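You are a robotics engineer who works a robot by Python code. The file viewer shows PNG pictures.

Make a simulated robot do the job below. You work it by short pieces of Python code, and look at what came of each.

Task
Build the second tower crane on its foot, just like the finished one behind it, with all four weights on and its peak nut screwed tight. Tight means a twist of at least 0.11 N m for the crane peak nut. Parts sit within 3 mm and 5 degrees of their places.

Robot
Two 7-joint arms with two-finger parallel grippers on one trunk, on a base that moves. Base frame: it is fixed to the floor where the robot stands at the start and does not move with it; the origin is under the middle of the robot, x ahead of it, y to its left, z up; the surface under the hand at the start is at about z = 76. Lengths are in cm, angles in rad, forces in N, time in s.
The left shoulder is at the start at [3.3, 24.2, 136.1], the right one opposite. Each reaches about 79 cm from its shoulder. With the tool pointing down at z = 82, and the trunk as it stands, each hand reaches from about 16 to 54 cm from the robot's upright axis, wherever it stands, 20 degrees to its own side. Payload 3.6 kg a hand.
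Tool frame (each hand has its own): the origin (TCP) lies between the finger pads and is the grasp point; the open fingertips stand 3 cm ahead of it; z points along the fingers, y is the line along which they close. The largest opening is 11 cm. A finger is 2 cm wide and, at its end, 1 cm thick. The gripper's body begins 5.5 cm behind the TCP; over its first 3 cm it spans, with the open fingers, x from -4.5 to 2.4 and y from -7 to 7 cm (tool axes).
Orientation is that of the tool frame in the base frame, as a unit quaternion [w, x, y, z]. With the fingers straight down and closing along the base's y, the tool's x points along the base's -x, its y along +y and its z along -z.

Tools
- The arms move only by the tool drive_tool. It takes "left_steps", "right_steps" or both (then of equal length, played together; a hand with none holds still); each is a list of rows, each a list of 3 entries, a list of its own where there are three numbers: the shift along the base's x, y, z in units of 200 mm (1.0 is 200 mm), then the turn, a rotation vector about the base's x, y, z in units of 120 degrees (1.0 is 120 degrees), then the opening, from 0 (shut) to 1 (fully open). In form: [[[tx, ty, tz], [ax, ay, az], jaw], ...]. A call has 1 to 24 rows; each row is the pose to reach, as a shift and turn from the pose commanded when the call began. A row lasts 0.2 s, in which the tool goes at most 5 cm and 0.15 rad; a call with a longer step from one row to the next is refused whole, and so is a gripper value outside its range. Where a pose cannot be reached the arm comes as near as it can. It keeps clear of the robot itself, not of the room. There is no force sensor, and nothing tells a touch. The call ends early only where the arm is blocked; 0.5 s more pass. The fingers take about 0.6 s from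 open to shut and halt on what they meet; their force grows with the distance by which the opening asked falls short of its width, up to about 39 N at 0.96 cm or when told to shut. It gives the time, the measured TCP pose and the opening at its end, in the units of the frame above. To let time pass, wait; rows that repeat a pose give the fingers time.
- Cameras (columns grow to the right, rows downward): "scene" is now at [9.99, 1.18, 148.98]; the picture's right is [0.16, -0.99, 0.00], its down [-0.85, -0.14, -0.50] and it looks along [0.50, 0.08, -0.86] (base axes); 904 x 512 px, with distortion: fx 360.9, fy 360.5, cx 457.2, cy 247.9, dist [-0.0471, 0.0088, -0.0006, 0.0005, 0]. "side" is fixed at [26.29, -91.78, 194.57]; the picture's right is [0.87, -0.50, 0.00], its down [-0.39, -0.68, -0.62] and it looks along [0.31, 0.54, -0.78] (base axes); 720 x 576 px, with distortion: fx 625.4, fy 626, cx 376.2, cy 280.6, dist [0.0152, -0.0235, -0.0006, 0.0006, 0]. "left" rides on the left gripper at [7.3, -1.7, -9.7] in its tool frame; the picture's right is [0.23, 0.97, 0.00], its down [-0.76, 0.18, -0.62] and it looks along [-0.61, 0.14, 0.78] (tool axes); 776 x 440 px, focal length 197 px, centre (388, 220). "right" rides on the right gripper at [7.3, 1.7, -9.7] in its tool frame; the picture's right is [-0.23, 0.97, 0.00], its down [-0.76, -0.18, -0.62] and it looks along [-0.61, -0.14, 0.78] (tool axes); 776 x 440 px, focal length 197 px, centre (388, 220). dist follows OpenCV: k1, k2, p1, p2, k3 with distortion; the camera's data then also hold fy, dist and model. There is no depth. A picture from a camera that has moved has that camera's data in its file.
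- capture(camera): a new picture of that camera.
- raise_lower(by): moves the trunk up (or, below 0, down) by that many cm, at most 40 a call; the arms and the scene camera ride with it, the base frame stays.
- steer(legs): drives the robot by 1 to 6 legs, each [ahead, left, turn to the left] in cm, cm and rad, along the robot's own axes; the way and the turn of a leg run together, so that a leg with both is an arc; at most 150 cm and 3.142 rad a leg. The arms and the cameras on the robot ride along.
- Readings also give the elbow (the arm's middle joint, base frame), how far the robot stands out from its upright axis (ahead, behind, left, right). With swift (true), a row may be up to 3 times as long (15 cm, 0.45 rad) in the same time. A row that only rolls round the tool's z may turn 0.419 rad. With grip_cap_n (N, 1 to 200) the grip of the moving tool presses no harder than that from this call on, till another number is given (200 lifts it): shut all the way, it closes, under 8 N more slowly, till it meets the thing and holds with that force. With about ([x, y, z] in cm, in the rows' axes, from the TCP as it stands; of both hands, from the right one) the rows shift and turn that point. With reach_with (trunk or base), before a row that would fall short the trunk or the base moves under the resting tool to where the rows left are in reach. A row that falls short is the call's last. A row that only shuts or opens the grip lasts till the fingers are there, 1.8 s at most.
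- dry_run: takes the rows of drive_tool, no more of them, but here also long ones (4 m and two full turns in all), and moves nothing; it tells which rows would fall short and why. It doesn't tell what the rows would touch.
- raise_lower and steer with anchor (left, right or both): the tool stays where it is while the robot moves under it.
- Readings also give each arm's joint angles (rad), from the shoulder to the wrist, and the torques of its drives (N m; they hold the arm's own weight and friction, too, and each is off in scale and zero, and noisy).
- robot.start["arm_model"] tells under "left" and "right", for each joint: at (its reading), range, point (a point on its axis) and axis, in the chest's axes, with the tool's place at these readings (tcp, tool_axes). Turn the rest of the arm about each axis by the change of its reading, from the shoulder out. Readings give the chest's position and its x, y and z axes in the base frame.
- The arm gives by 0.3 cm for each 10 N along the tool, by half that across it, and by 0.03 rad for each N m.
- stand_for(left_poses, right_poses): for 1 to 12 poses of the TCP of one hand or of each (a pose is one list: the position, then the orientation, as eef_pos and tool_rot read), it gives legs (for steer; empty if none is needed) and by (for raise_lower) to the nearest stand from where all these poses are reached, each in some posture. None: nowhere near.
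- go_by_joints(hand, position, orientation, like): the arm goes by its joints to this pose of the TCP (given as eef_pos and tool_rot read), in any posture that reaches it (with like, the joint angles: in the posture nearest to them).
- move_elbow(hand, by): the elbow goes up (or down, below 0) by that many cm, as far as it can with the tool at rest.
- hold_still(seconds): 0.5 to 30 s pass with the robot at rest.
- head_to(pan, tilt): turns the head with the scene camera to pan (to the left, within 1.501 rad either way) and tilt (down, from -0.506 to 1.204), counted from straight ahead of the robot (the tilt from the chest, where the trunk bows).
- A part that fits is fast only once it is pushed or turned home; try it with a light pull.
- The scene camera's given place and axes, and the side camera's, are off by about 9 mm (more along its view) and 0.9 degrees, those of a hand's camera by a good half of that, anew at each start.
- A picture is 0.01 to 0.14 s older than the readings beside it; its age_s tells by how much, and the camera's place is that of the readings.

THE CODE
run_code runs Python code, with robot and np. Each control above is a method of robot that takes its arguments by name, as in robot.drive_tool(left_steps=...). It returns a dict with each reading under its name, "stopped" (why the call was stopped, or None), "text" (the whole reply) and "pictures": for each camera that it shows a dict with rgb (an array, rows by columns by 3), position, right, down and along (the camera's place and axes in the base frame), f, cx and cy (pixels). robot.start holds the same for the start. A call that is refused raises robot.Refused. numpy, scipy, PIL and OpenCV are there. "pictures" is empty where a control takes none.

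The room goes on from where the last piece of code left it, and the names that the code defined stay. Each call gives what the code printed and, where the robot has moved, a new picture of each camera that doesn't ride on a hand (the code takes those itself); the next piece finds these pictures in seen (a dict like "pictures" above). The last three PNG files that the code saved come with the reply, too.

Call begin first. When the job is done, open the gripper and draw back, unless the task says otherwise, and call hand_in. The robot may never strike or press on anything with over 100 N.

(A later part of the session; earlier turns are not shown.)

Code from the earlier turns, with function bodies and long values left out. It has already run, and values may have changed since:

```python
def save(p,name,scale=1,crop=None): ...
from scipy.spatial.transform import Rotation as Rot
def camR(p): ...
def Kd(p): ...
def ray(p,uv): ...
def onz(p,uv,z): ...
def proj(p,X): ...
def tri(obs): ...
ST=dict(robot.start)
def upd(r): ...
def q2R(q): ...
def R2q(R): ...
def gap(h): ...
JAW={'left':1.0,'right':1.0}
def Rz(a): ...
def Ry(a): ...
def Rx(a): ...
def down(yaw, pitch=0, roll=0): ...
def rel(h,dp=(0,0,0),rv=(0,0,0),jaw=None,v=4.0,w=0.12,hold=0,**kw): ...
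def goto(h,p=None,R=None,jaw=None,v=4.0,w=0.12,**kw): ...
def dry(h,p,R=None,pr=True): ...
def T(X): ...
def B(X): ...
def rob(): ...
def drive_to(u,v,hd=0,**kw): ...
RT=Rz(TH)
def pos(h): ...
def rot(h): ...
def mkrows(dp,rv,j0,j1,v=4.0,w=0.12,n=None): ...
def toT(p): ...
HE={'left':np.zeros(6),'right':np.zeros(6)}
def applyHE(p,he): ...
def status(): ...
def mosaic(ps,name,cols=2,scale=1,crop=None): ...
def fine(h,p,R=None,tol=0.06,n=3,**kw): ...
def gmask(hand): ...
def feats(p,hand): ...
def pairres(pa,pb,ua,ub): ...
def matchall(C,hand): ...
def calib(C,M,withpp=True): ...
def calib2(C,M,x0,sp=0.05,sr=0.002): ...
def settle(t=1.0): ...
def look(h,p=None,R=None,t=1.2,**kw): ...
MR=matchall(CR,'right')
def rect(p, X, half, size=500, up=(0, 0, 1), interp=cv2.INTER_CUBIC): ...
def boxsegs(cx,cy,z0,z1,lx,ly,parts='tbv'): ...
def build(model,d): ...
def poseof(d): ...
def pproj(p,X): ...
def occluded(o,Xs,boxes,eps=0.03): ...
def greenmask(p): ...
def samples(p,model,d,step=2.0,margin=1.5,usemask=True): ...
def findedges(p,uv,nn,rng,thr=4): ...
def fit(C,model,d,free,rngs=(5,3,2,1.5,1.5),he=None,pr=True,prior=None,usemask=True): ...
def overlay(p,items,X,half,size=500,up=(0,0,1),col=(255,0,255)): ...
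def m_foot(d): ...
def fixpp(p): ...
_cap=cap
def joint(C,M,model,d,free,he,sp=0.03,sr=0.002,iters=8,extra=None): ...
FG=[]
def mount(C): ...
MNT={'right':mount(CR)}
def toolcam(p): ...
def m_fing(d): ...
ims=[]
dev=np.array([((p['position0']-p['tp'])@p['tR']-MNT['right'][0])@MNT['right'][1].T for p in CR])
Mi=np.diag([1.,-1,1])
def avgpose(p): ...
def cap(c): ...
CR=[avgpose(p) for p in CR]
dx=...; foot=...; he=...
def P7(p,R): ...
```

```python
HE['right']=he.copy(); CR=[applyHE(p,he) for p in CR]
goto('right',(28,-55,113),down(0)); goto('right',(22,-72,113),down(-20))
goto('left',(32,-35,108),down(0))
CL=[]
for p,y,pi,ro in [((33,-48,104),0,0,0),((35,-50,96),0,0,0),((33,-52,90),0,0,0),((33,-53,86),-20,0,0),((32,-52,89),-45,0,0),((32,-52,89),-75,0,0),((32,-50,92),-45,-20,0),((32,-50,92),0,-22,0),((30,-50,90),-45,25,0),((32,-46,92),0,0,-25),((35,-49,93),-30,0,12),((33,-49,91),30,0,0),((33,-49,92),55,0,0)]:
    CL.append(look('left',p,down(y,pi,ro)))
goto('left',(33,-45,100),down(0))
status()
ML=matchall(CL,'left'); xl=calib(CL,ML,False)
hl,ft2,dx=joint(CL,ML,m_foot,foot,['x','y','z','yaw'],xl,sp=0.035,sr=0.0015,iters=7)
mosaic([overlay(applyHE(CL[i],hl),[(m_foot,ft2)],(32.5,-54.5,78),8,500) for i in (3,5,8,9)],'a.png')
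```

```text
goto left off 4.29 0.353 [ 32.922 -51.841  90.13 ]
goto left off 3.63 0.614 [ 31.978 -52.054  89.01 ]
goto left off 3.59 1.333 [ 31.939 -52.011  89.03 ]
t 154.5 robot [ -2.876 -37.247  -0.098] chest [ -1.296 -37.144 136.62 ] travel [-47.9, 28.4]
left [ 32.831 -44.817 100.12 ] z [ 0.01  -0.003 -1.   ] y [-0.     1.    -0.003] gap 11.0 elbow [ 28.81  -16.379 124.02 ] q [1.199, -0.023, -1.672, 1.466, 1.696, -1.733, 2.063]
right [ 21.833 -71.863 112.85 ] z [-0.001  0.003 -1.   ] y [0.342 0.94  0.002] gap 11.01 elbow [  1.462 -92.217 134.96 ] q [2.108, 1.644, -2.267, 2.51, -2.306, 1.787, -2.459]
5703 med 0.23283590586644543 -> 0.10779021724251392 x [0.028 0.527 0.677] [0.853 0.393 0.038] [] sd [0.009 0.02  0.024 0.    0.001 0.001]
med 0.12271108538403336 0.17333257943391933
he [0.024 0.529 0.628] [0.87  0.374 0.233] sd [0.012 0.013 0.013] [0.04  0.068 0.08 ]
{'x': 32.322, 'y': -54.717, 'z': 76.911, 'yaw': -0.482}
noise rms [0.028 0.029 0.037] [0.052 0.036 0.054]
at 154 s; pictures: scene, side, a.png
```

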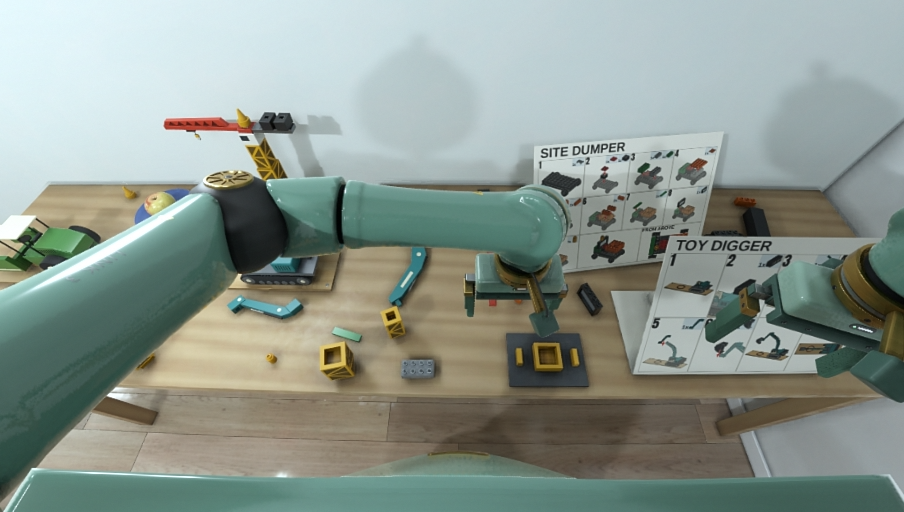

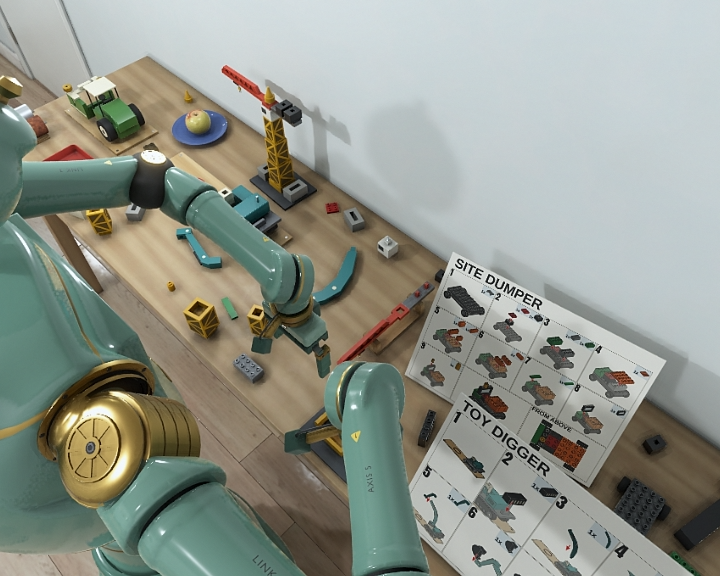

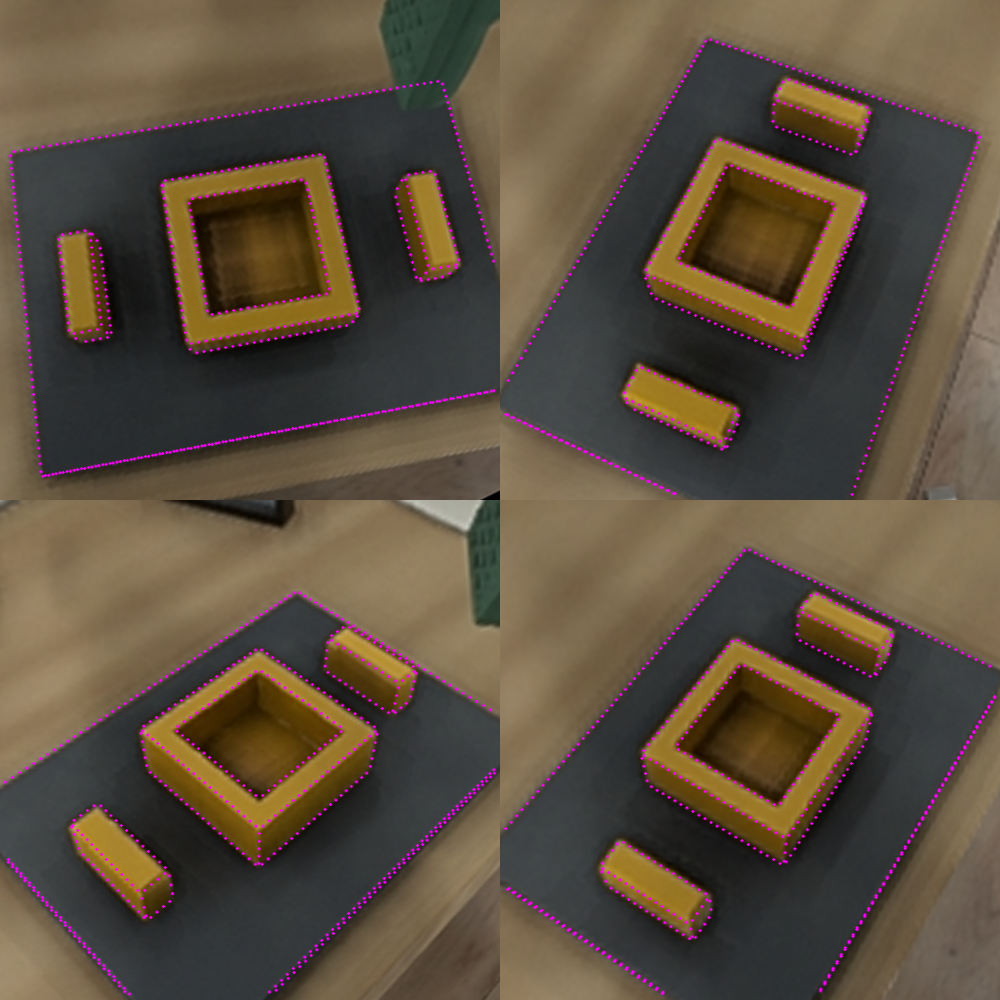

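```python
for p in CL: print(p['tp'],p['tR'][:,2],p['tR'][:,1])
ML2=[m for m in ML if np.linalg.norm(CL[m[0]]['position']-CL[m[1]]['position'])>2.5]
hl,ft2,dx=joint(CL,ML2,m_foot,foot,['x','y','z','yaw'],xl,sp=0.035,sr=0.0015,iters=7)
HE['left']=hl.copy()
FL=[]
for j in (1.0,0.4,0.15,0.0):
    rel('left',jaw=j,hold=4); settle(0.6); FL.append(cap('left')); print(gap('left'))
rel('left',jaw=1.0,hold=3)
ims=[]
for p in (FL[0],FL[1],FL[2],FG[0],FG[2],FG[3]):
    q=toolcam(p); ims.append(overlay(q,[(m_fing,dict(x=0,y=0,z=0,yaw=0,g=p['gap']))],(0,0,1.5),8 if p['gap']>5 else 4,520,up=(0,0,-1)))
mosaic(ims,'a.png',3)
def m_pad(d):
    g=d['g']; s=[]
    for k in(-1,1):
        y=k*g/2
        s+=[[(-1,y,-1.5),(-1,y,2.8)],[(-.8,y,3),(.8,y,3)],[(1,y+k*.1,3),(1,y+k*.6,3)]]
    return [(0,k*(g/2+0.5),-3,3,2,1,'') for k in(-1,1)],s
```

```text
[ 33.123 -48.078 104.092] [ 0.  0. -1.] [0.004 1.    0.   ]
[ 34.897 -50.051  96.018] [-0.     0.001 -1.   ] [0.003 1.    0.001]
[ 32.955 -51.82   90.173] [ 0.002 -0.003 -1.   ] [-0.004  1.    -0.003]
[ 32.952 -51.83   90.179] [ 0.002 -0.003 -1.   ] [-0.004  1.    -0.003]
[ 32.149 -51.977  89.053] [ 0.002 -0.002 -1.   ] [ 0.707  0.707 -0.001]
[ 32.086 -52.096  88.996] [-0.002  0.    -1.   ] [ 0.965  0.261 -0.002]
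[ 32.102 -52.081  89.013] [-0.004  0.008 -1.   ] [ 0.963  0.27  -0.002]
[ 31.963 -52.071  89.041] [-0.003  0.008 -1.   ] [ 0.96   0.279 -0.001]
[ 30.068 -49.956  90.092] [ 0.292 -0.3   -0.908] [ 0.71   0.704 -0.004]
[ 32.029 -46.031  91.986] [ 0.001 -0.417 -0.909] [ 0.007  0.909 -0.417]
[ 35.265 -48.773  92.893] [ 0.105  0.18  -0.978] [0.484 0.85  0.208]
[ 32.96  -49.078  91.012] [-0.005 -0.004 -1.   ] [-0.499  0.867 -0.001]
[ 33.068 -49.12   92.05 ] [ 0.001  0.005 -1.   ] [-0.819  0.574  0.002]
med 0.19605838220749539 0.16454899683594715
he [0.006 0.39  0.714] [0.815 0.405 0.24 ] sd [0.02  0.042 0.053] [0.043 0.084 0.099]
{'x': 32.285, 'y': -54.724, 'z': 76.76, 'yaw': -0.471}
noise rms [0.028 0.024 0.03 ] [0.042 0.04  0.024]
11.0
4.42
1.57
0.0
at 164 s; pictures: scene, side, a.png
```

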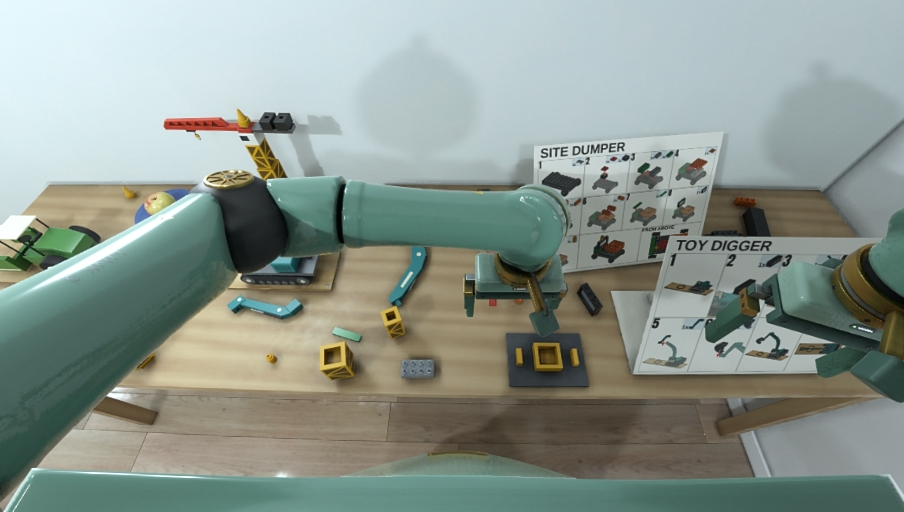

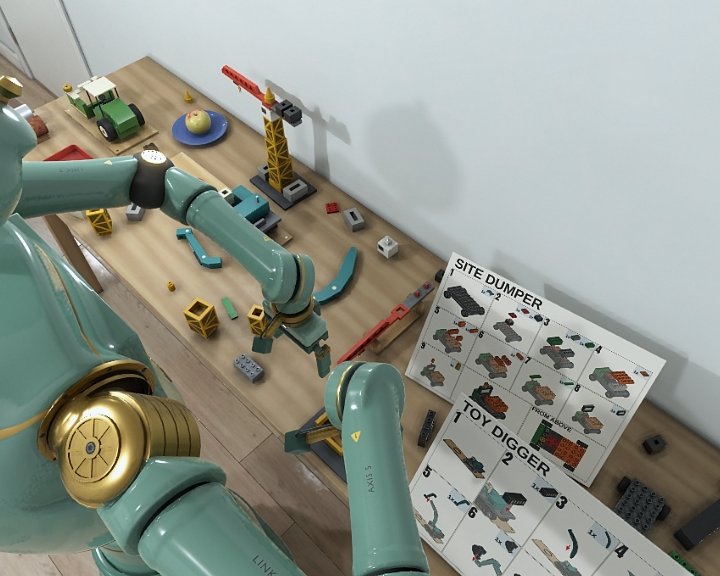

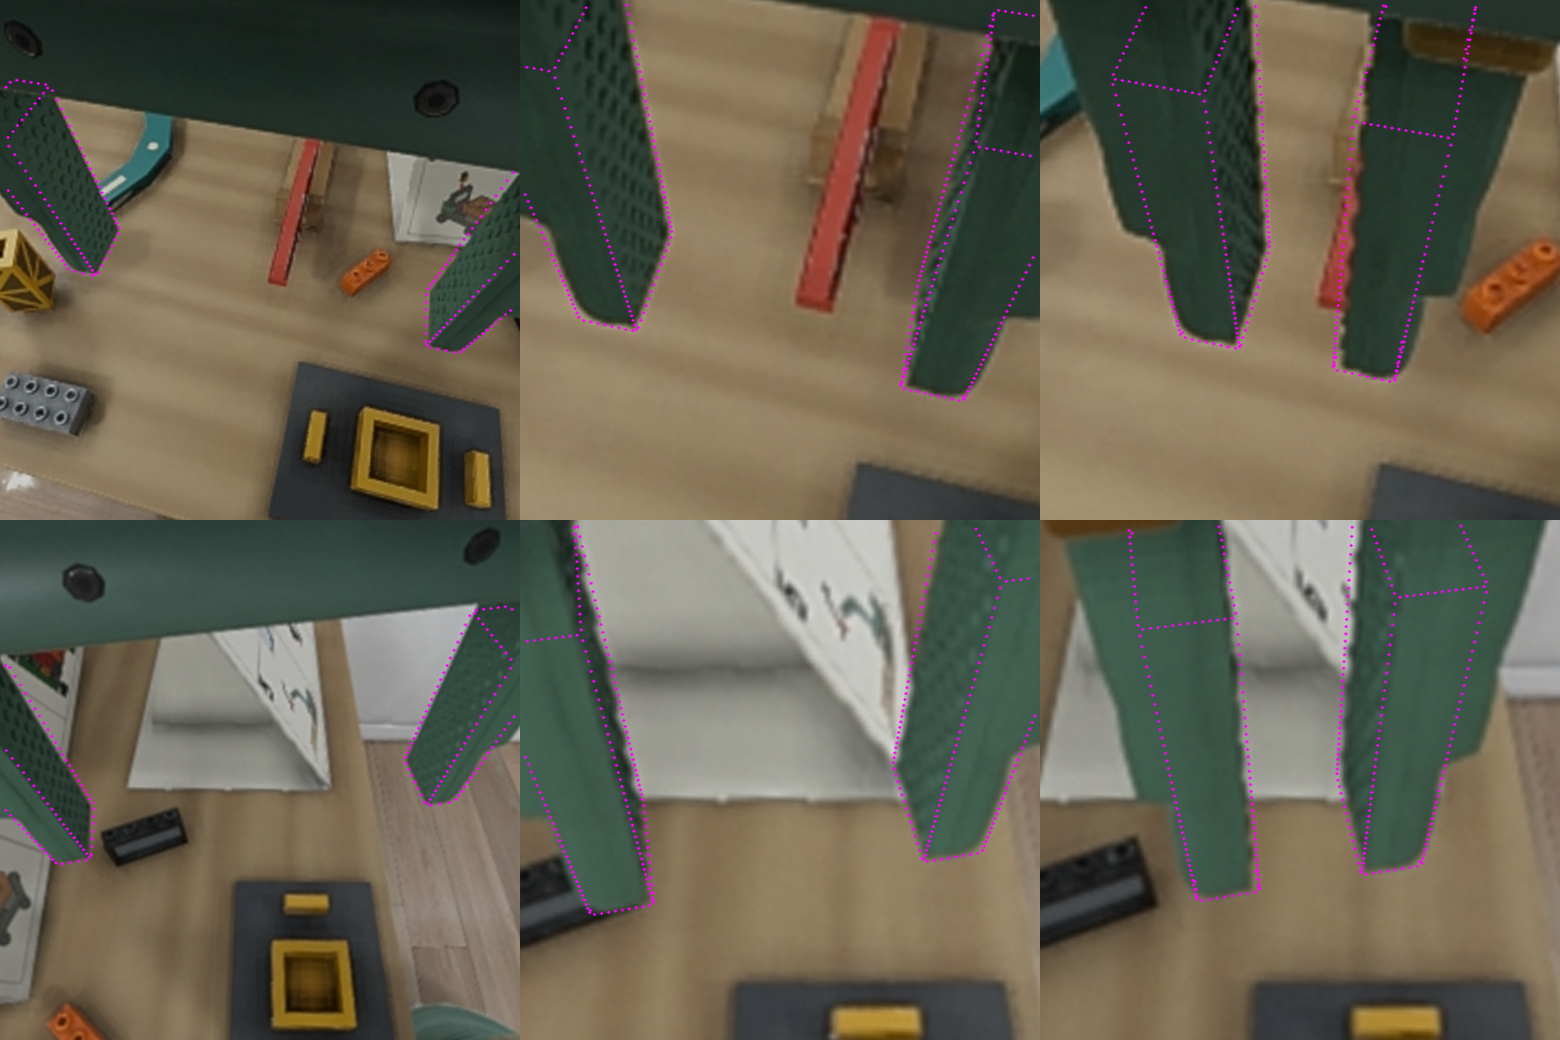

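```python
def rel(h,dp=(0,0,0),rv=(0,0,0),jaw=None,v=4.0,w=0.12,hold=0,**kw):
    dp=np.array(dp,float); rv=np.array(rv,float)
    if jaw is not None: JAW[h]=jaw
    n=max(1,int(np.ceil(max(np.linalg.norm(dp)/v,np.linalg.norm(rv)/w))))
    k=int(np.ceil(n/(24-hold))); m=int(np.ceil(n/k))
    for i in range(k):
        rows=mkrows(dp/k,rv/k,0,JAW[h],n=m)
        if i==k-1: rows+= [rows[-1]]*hold
        r=upd(robot.drive_tool(**{h+'_steps':rows},**kw))
        odd=[l for l in r['text'].split('\n') if not l.startswith(('time_s','left_','right_','trunk travel','robot x','stands out','chest ','head pan','left joints allow','right joints allow'))]
        if odd: print('>>',odd)
        if r.get('stopped') or odd: break
    return r
def goto(h,p=None,R=None,jaw=None,v=4.0,w=0.12,strict=True,**kw):
    dp=np.zeros(3) if p is None else np.array(p,float)-pos(h)
    rv=np.zeros(3) if R is None else Rot.from_matrix(R@rot(h).T).as_rotvec()
    r=rel(h,dp,rv,jaw,v,w,**kw)
    e=0 if p is None else np.linalg.norm(np.array(p)-pos(h))
    ea=0 if R is None else np.linalg.norm(Rot.from_matrix(R@rot(h).T).as_rotvec())
    if e>0.7 or ea>0.03:
        print('goto',h,'off',round(e,2),round(ea,3),pos(h))
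        if strict and (e>1.2 or ea>0.06): raise RuntimeError('fell short')
    return r
CM=[]
for p,y,pi,ro in [((36,-30,98),0,0,0),((34,-22,94),0,0,0),((28,-18,93),0,25,0),((30,-14,95),30,15,0)]:
    CM.append(look('left',p,down(y,pi,ro)))
goto('left',(32,-14,110),down(0))
mosaic(CM,'a.png')
mosaic([rect(p,X,6,390) for X in((30.3,-14,80),(39,-24,80)) for p in CM],'b.png',4)
```

```text
at 175 s; pictures: scene, side, a.png, b.png
```

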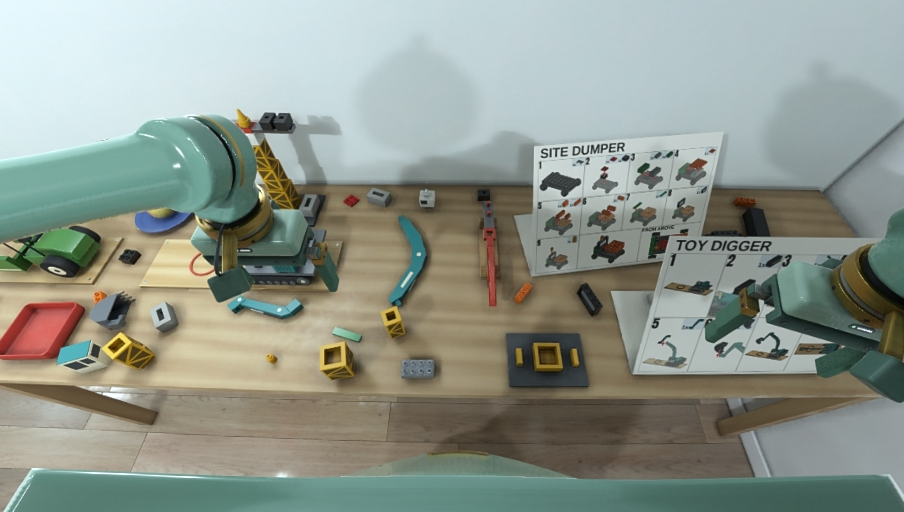

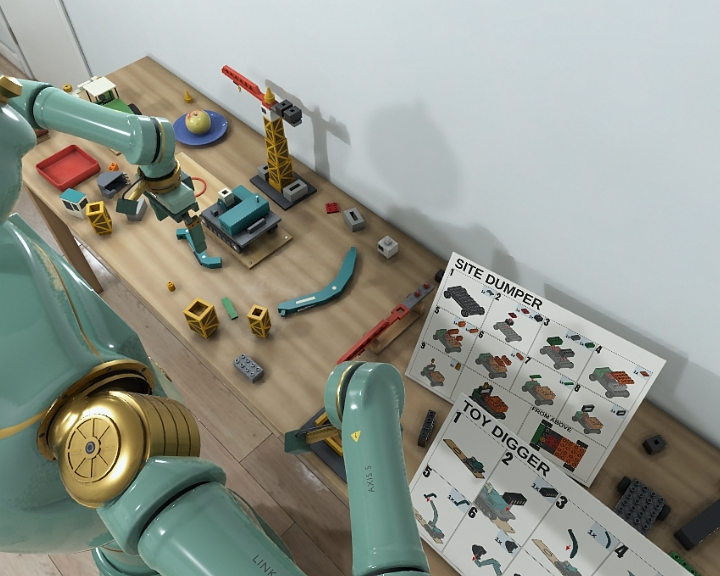

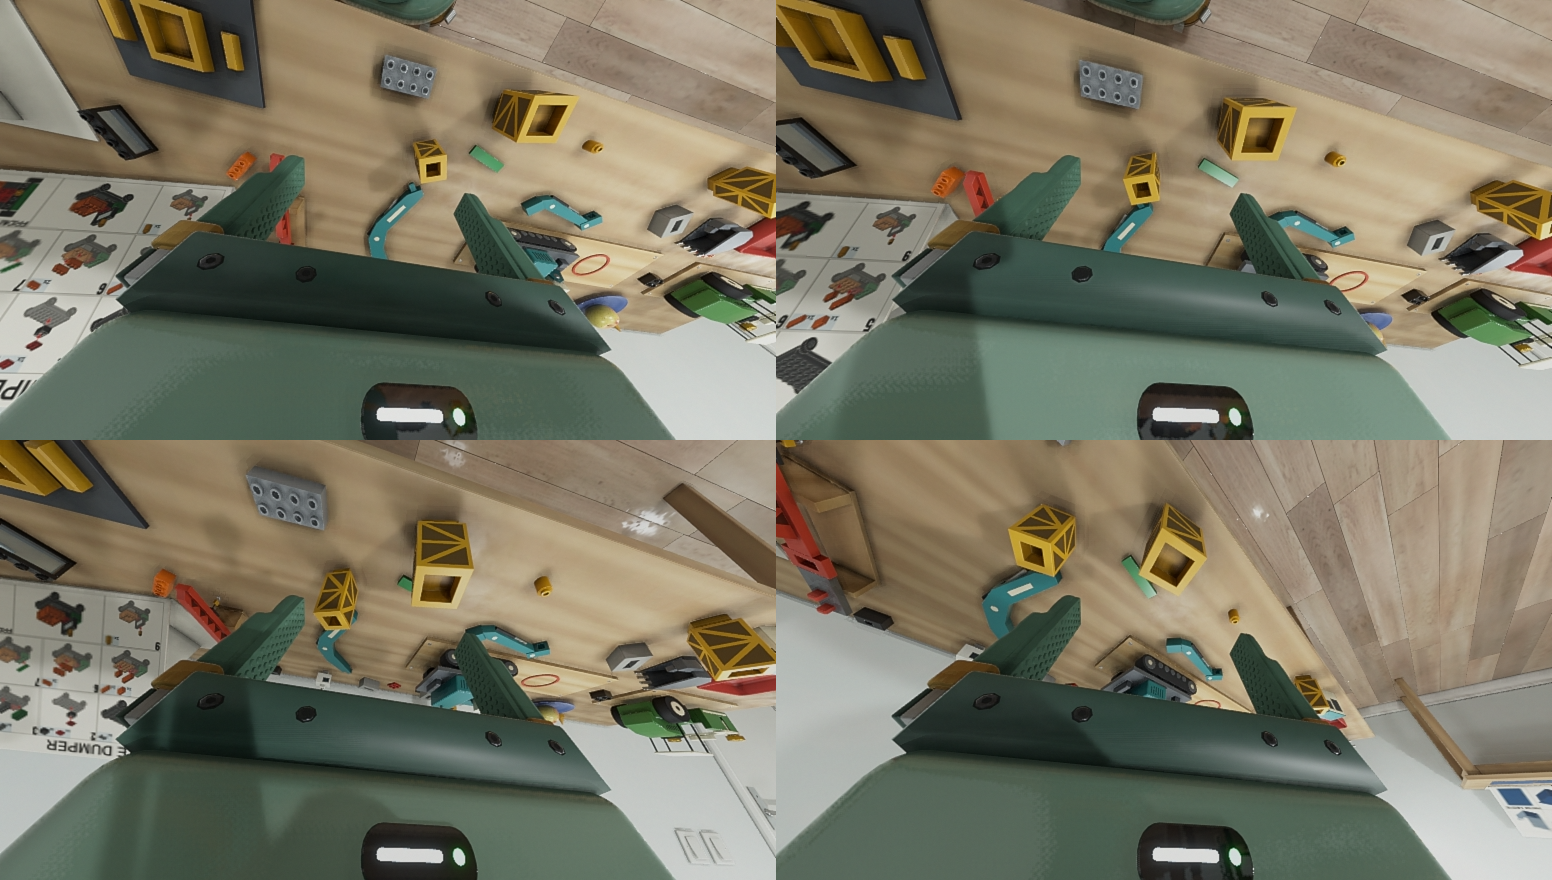

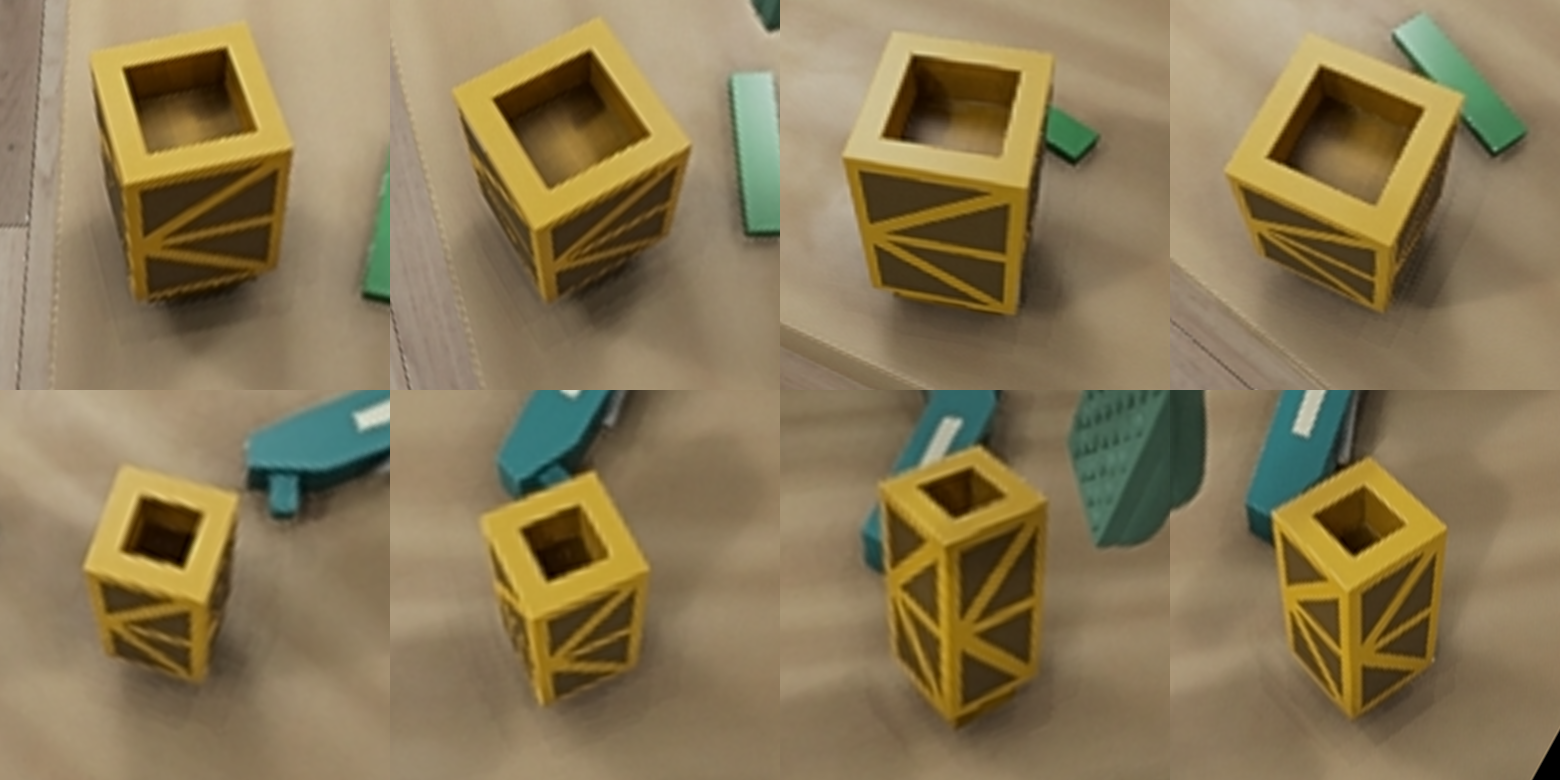

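```python
ZT=76.1
def m_mast(d):
    # origin: centre of top face
    return [(0,0,-d['H'],0,d['w'],d['w'])],boxsegs(0,0,0,0,d['wi'],d['wi'],'t')
def quad(views,pts):
    X=np.array([tri([(v,p[k]) for v,p in zip(views,pts)])[0] for k in range(len(pts[0]))]); return X
Vb=[rect(p,(30.3,-14,80),6,390) for p in CM]; Vs=[rect(p,(39,-24,80),6,390) for p in CM]
X=quad([Vb[2],Vb[3]],[[(843-780,157),(1028-780,188),(1054-780,55),(894-780,32)],[(1226-1170,175),(1396-1170,246),(1465-1170,99),(1309-1170,34)]]); print(X)
def sq(X):
    c=X.mean(0); e=np.roll(X,-1,0)-X; a=np.angle(np.sum(np.exp(4j*np.arctan2(e[:,1],e[:,0]))))/4
    return dict(x=c[0],y=c[1],z=c[2],yaw=np.degrees(a)),np.linalg.norm(e,axis=1)
d,L=sq(X); big=dict(d,w=L.mean(),wi=3.0,H=6.5)
X=quad([Vs[2],Vs[3]],[[(881-780,488-390),(946-780,543-390),(1048-780,499-390),(977-780,446-390)],[(1273-1170,516-390),(1348-1170,593-390),(1448-1170,530-390),(1372-1170,459-390)]]); print(X)
d,L=sq(X); small=dict(d,w=L.mean(),wi=1.8,H=6.5)
big=fit(CM,m_mast,big,['x','y','z','yaw','w','wi','H'],rngs=(2,2,1.5,1.5)); small=fit(CM,m_mast,small,['x','y','z','yaw','w','wi','H'],rngs=(2,2,1.5,1.5))
mosaic([overlay(p,[(m_mast,d)],(d['x'],d['y'],81),6,390) for d in(big,small) for p in CM],'b.png',4)
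```

```text
[[ 27.165 -11.965  84.334]
 [ 28.383 -16.393  84.055]
 [ 32.622 -15.412  84.353]
 [ 31.715 -10.912  84.235]]
[[ 38.971 -21.415  84.025]
 [ 35.647 -22.622  84.503]
 [ 36.889 -25.582  84.52 ]
 [ 39.967 -24.377  84.378]]
{'x': 30.078, 'y': -13.522, 'z': 84.162, 'yaw': 12.583, 'w': 4.684, 'wi': 3.095, 'H': 6.497} n 897 med [0.26 0.46 0.23 0.71]
{'x': 38.138, 'y': -23.518, 'z': 84.184, 'yaw': 19.292, 'w': 3.311, 'wi': 1.819, 'H': 6.486} n 511 med [0.5  0.54 0.3  0.47]
at 175 s; pictures: b.png
```

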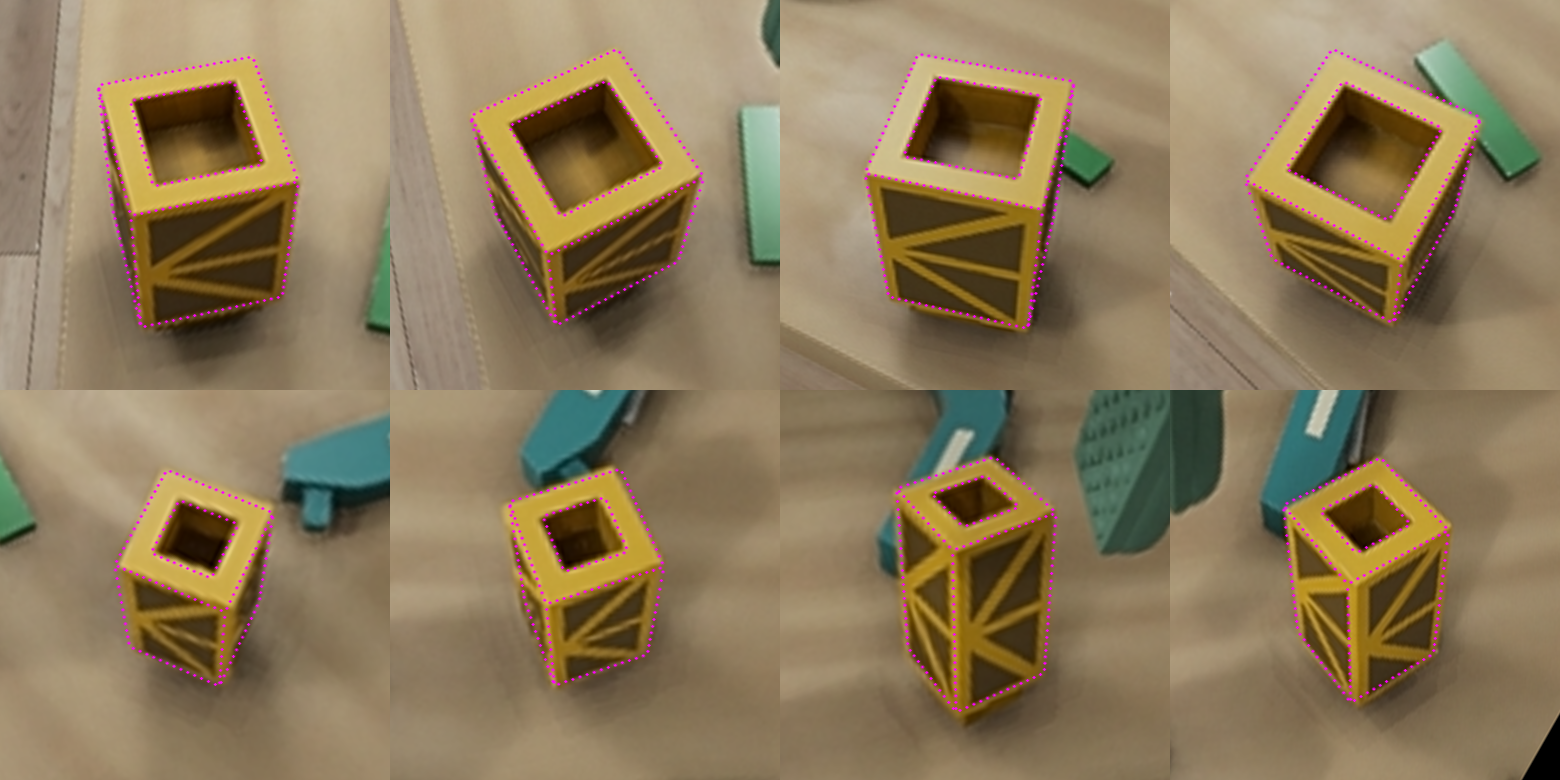

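```python
goto('right',(26,-62,115),down(0))
drive_to(0,-5)
goto('left',(45,15,112),down(0,45))
status()
C1=[look('left',(58,12,111),down(0,55))]
C1.append(look('left',(58,14,104),down(0,60)))
status()
mosaic(C1,'a.png')
mosaic([rect(p,(72,9,101),10,760) for p in C1],'b.png')
```

```text
robot at [ 0.325 -5.641  0.131]
t 181.0 robot [ 0.326 -5.673  0.074] chest [  1.424  -5.434 136.31 ] travel [-47.7, 28.6]
left [ 44.958  14.719 112.11 ] z [ 0.709  0.001 -0.705] y [0.002 1.    0.003] gap 10.99 elbow [ 21.909  42.041 127.28 ] q [1.131, 0.93, -1.447, 2.281, 0.916, -1.672, 1.913]
right [ 28.56  -30.639 115.04 ] z [-0.002 -0.002 -1.   ] y [ 0.006  1.    -0.002] gap 11.01 elbow [ 18.362 -56.779 140.85 ] q [1.976, 1.134, -2.077, 2.471, -2.086, 1.611, -2.313]
t 186.1 robot [ 0.326 -5.673  0.074] chest [  1.493  -5.413 136.28 ] travel [-47.7, 28.6]
left [ 58.125  14.039 104.01 ] z [ 0.865  0.    -0.503] y [-0.     1.     0.001] gap 10.99 elbow [ 25.073  36.212 121.81 ] q [1.026, 0.682, -1.503, 1.662, 0.298, -1.145, 1.838]
right [ 28.56  -30.639 115.04 ] z [-0.002 -0.002 -1.   ] y [ 0.006  1.    -0.002] gap 11.01 elbow [ 18.397 -56.937 140.36 ] q [1.977, 1.134, -2.075, 2.473, -2.084, 1.613, -2.314]
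at 186 s; pictures: scene, side, a.png, b.png
```

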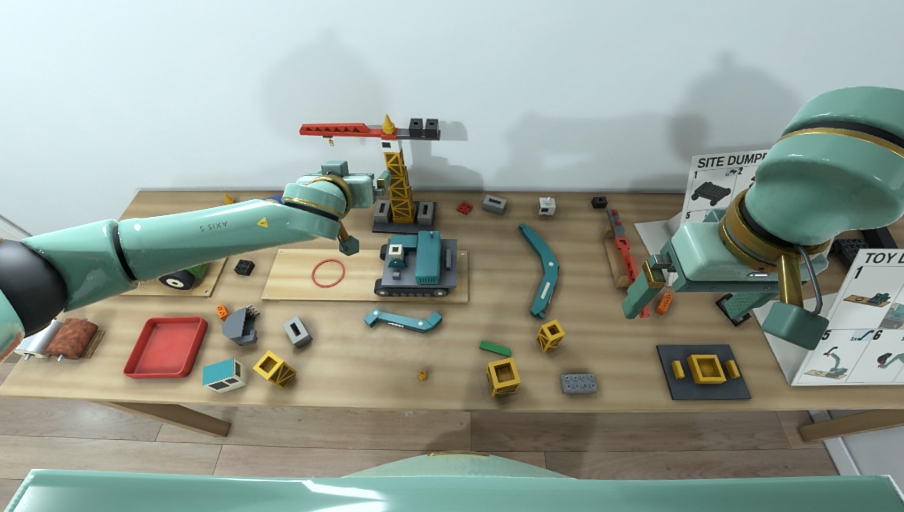

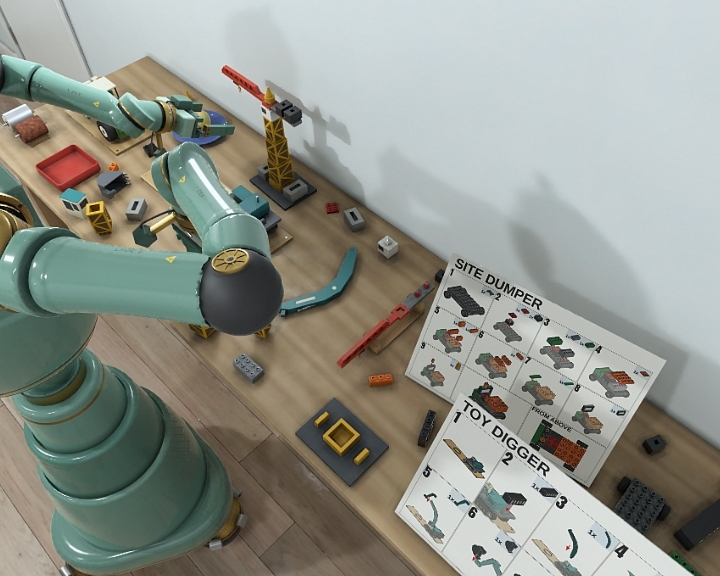

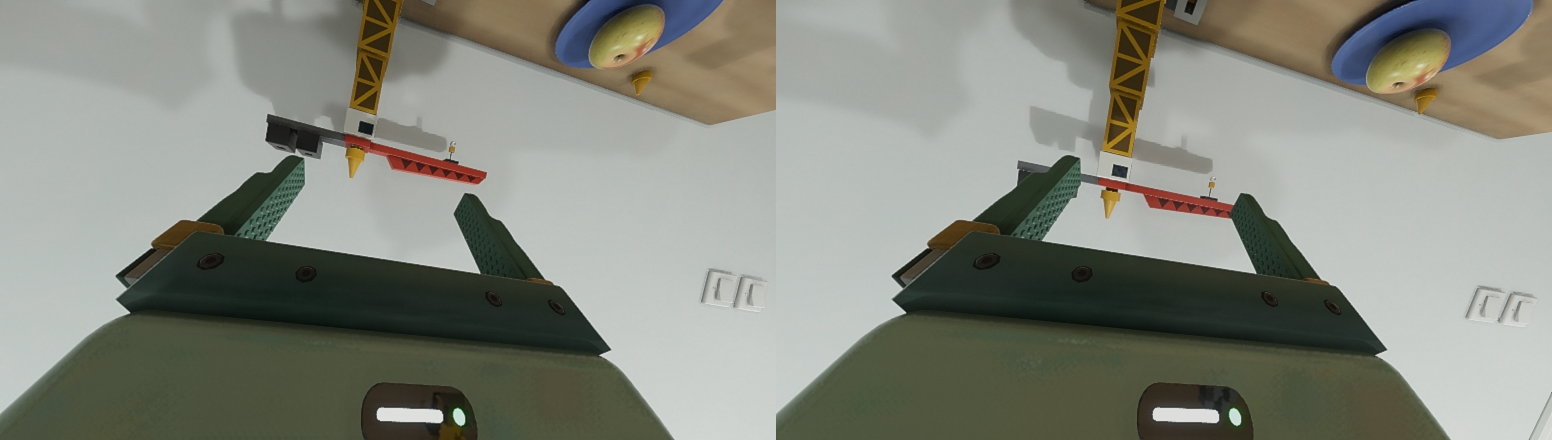

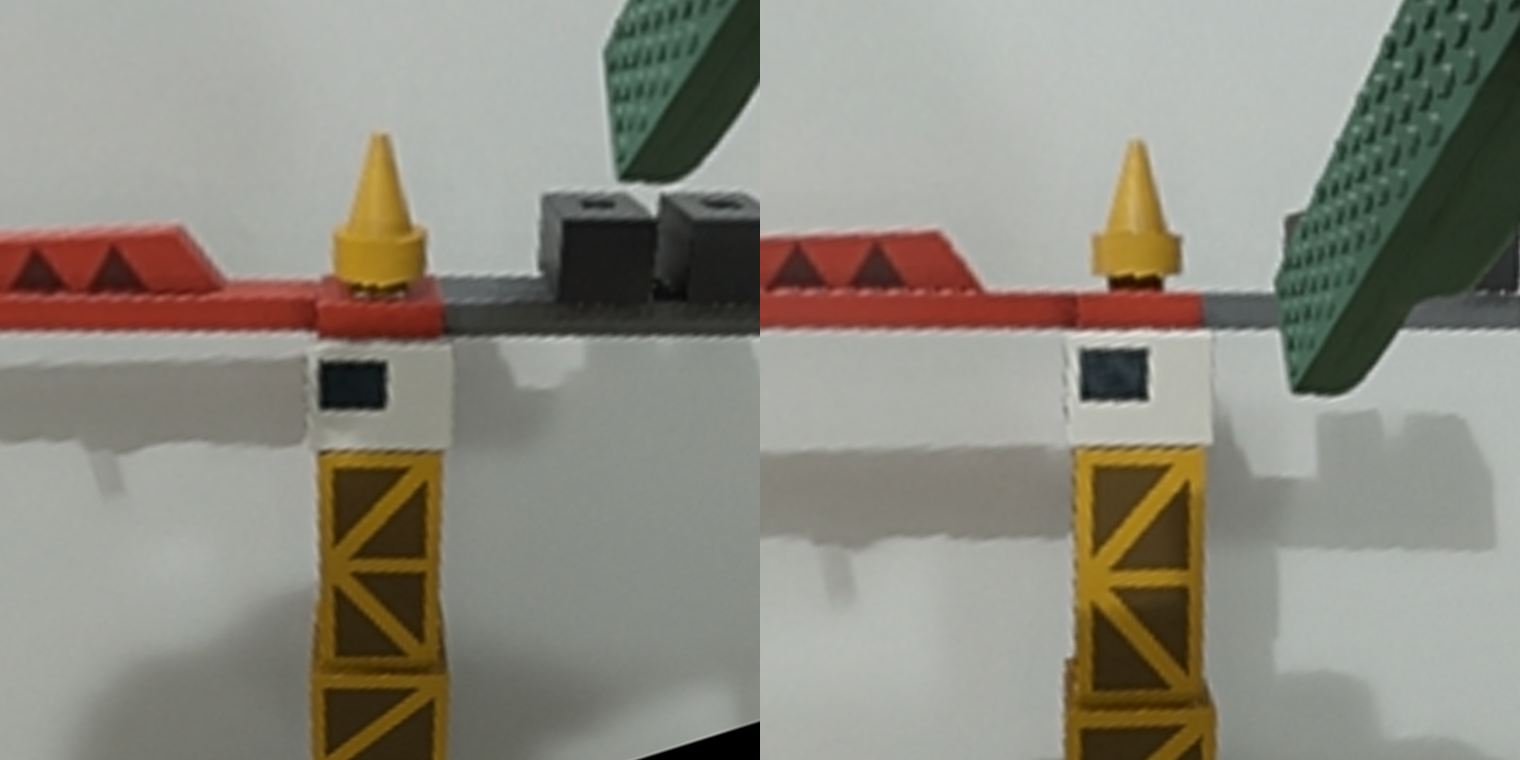

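```python
C1.append(look('left',(57,25,102),down(-30,60)))
goto('left',(55,10,108),down(0,55))
C1.append(look('left',(60,0,108),down(15,55)))
C1.append(look('left',(60,3,117),down(0,45)))
C1.append(look('left',(56,9,101),down(0,30)))
goto('left',(40,15,112),down(0,20))
mosaic([rect(p,(72,7,101),10,520) for p in C1[:5]]+[rect(C1[5],(72,9,82),11,520)],'a.png',3)
V=[rect(p,(72,7,101),10,760) for p in C1]
mosaic(V[2:5],'b.png')
```

```text
at 201 s; pictures: scene, side, a.png, b.png
```

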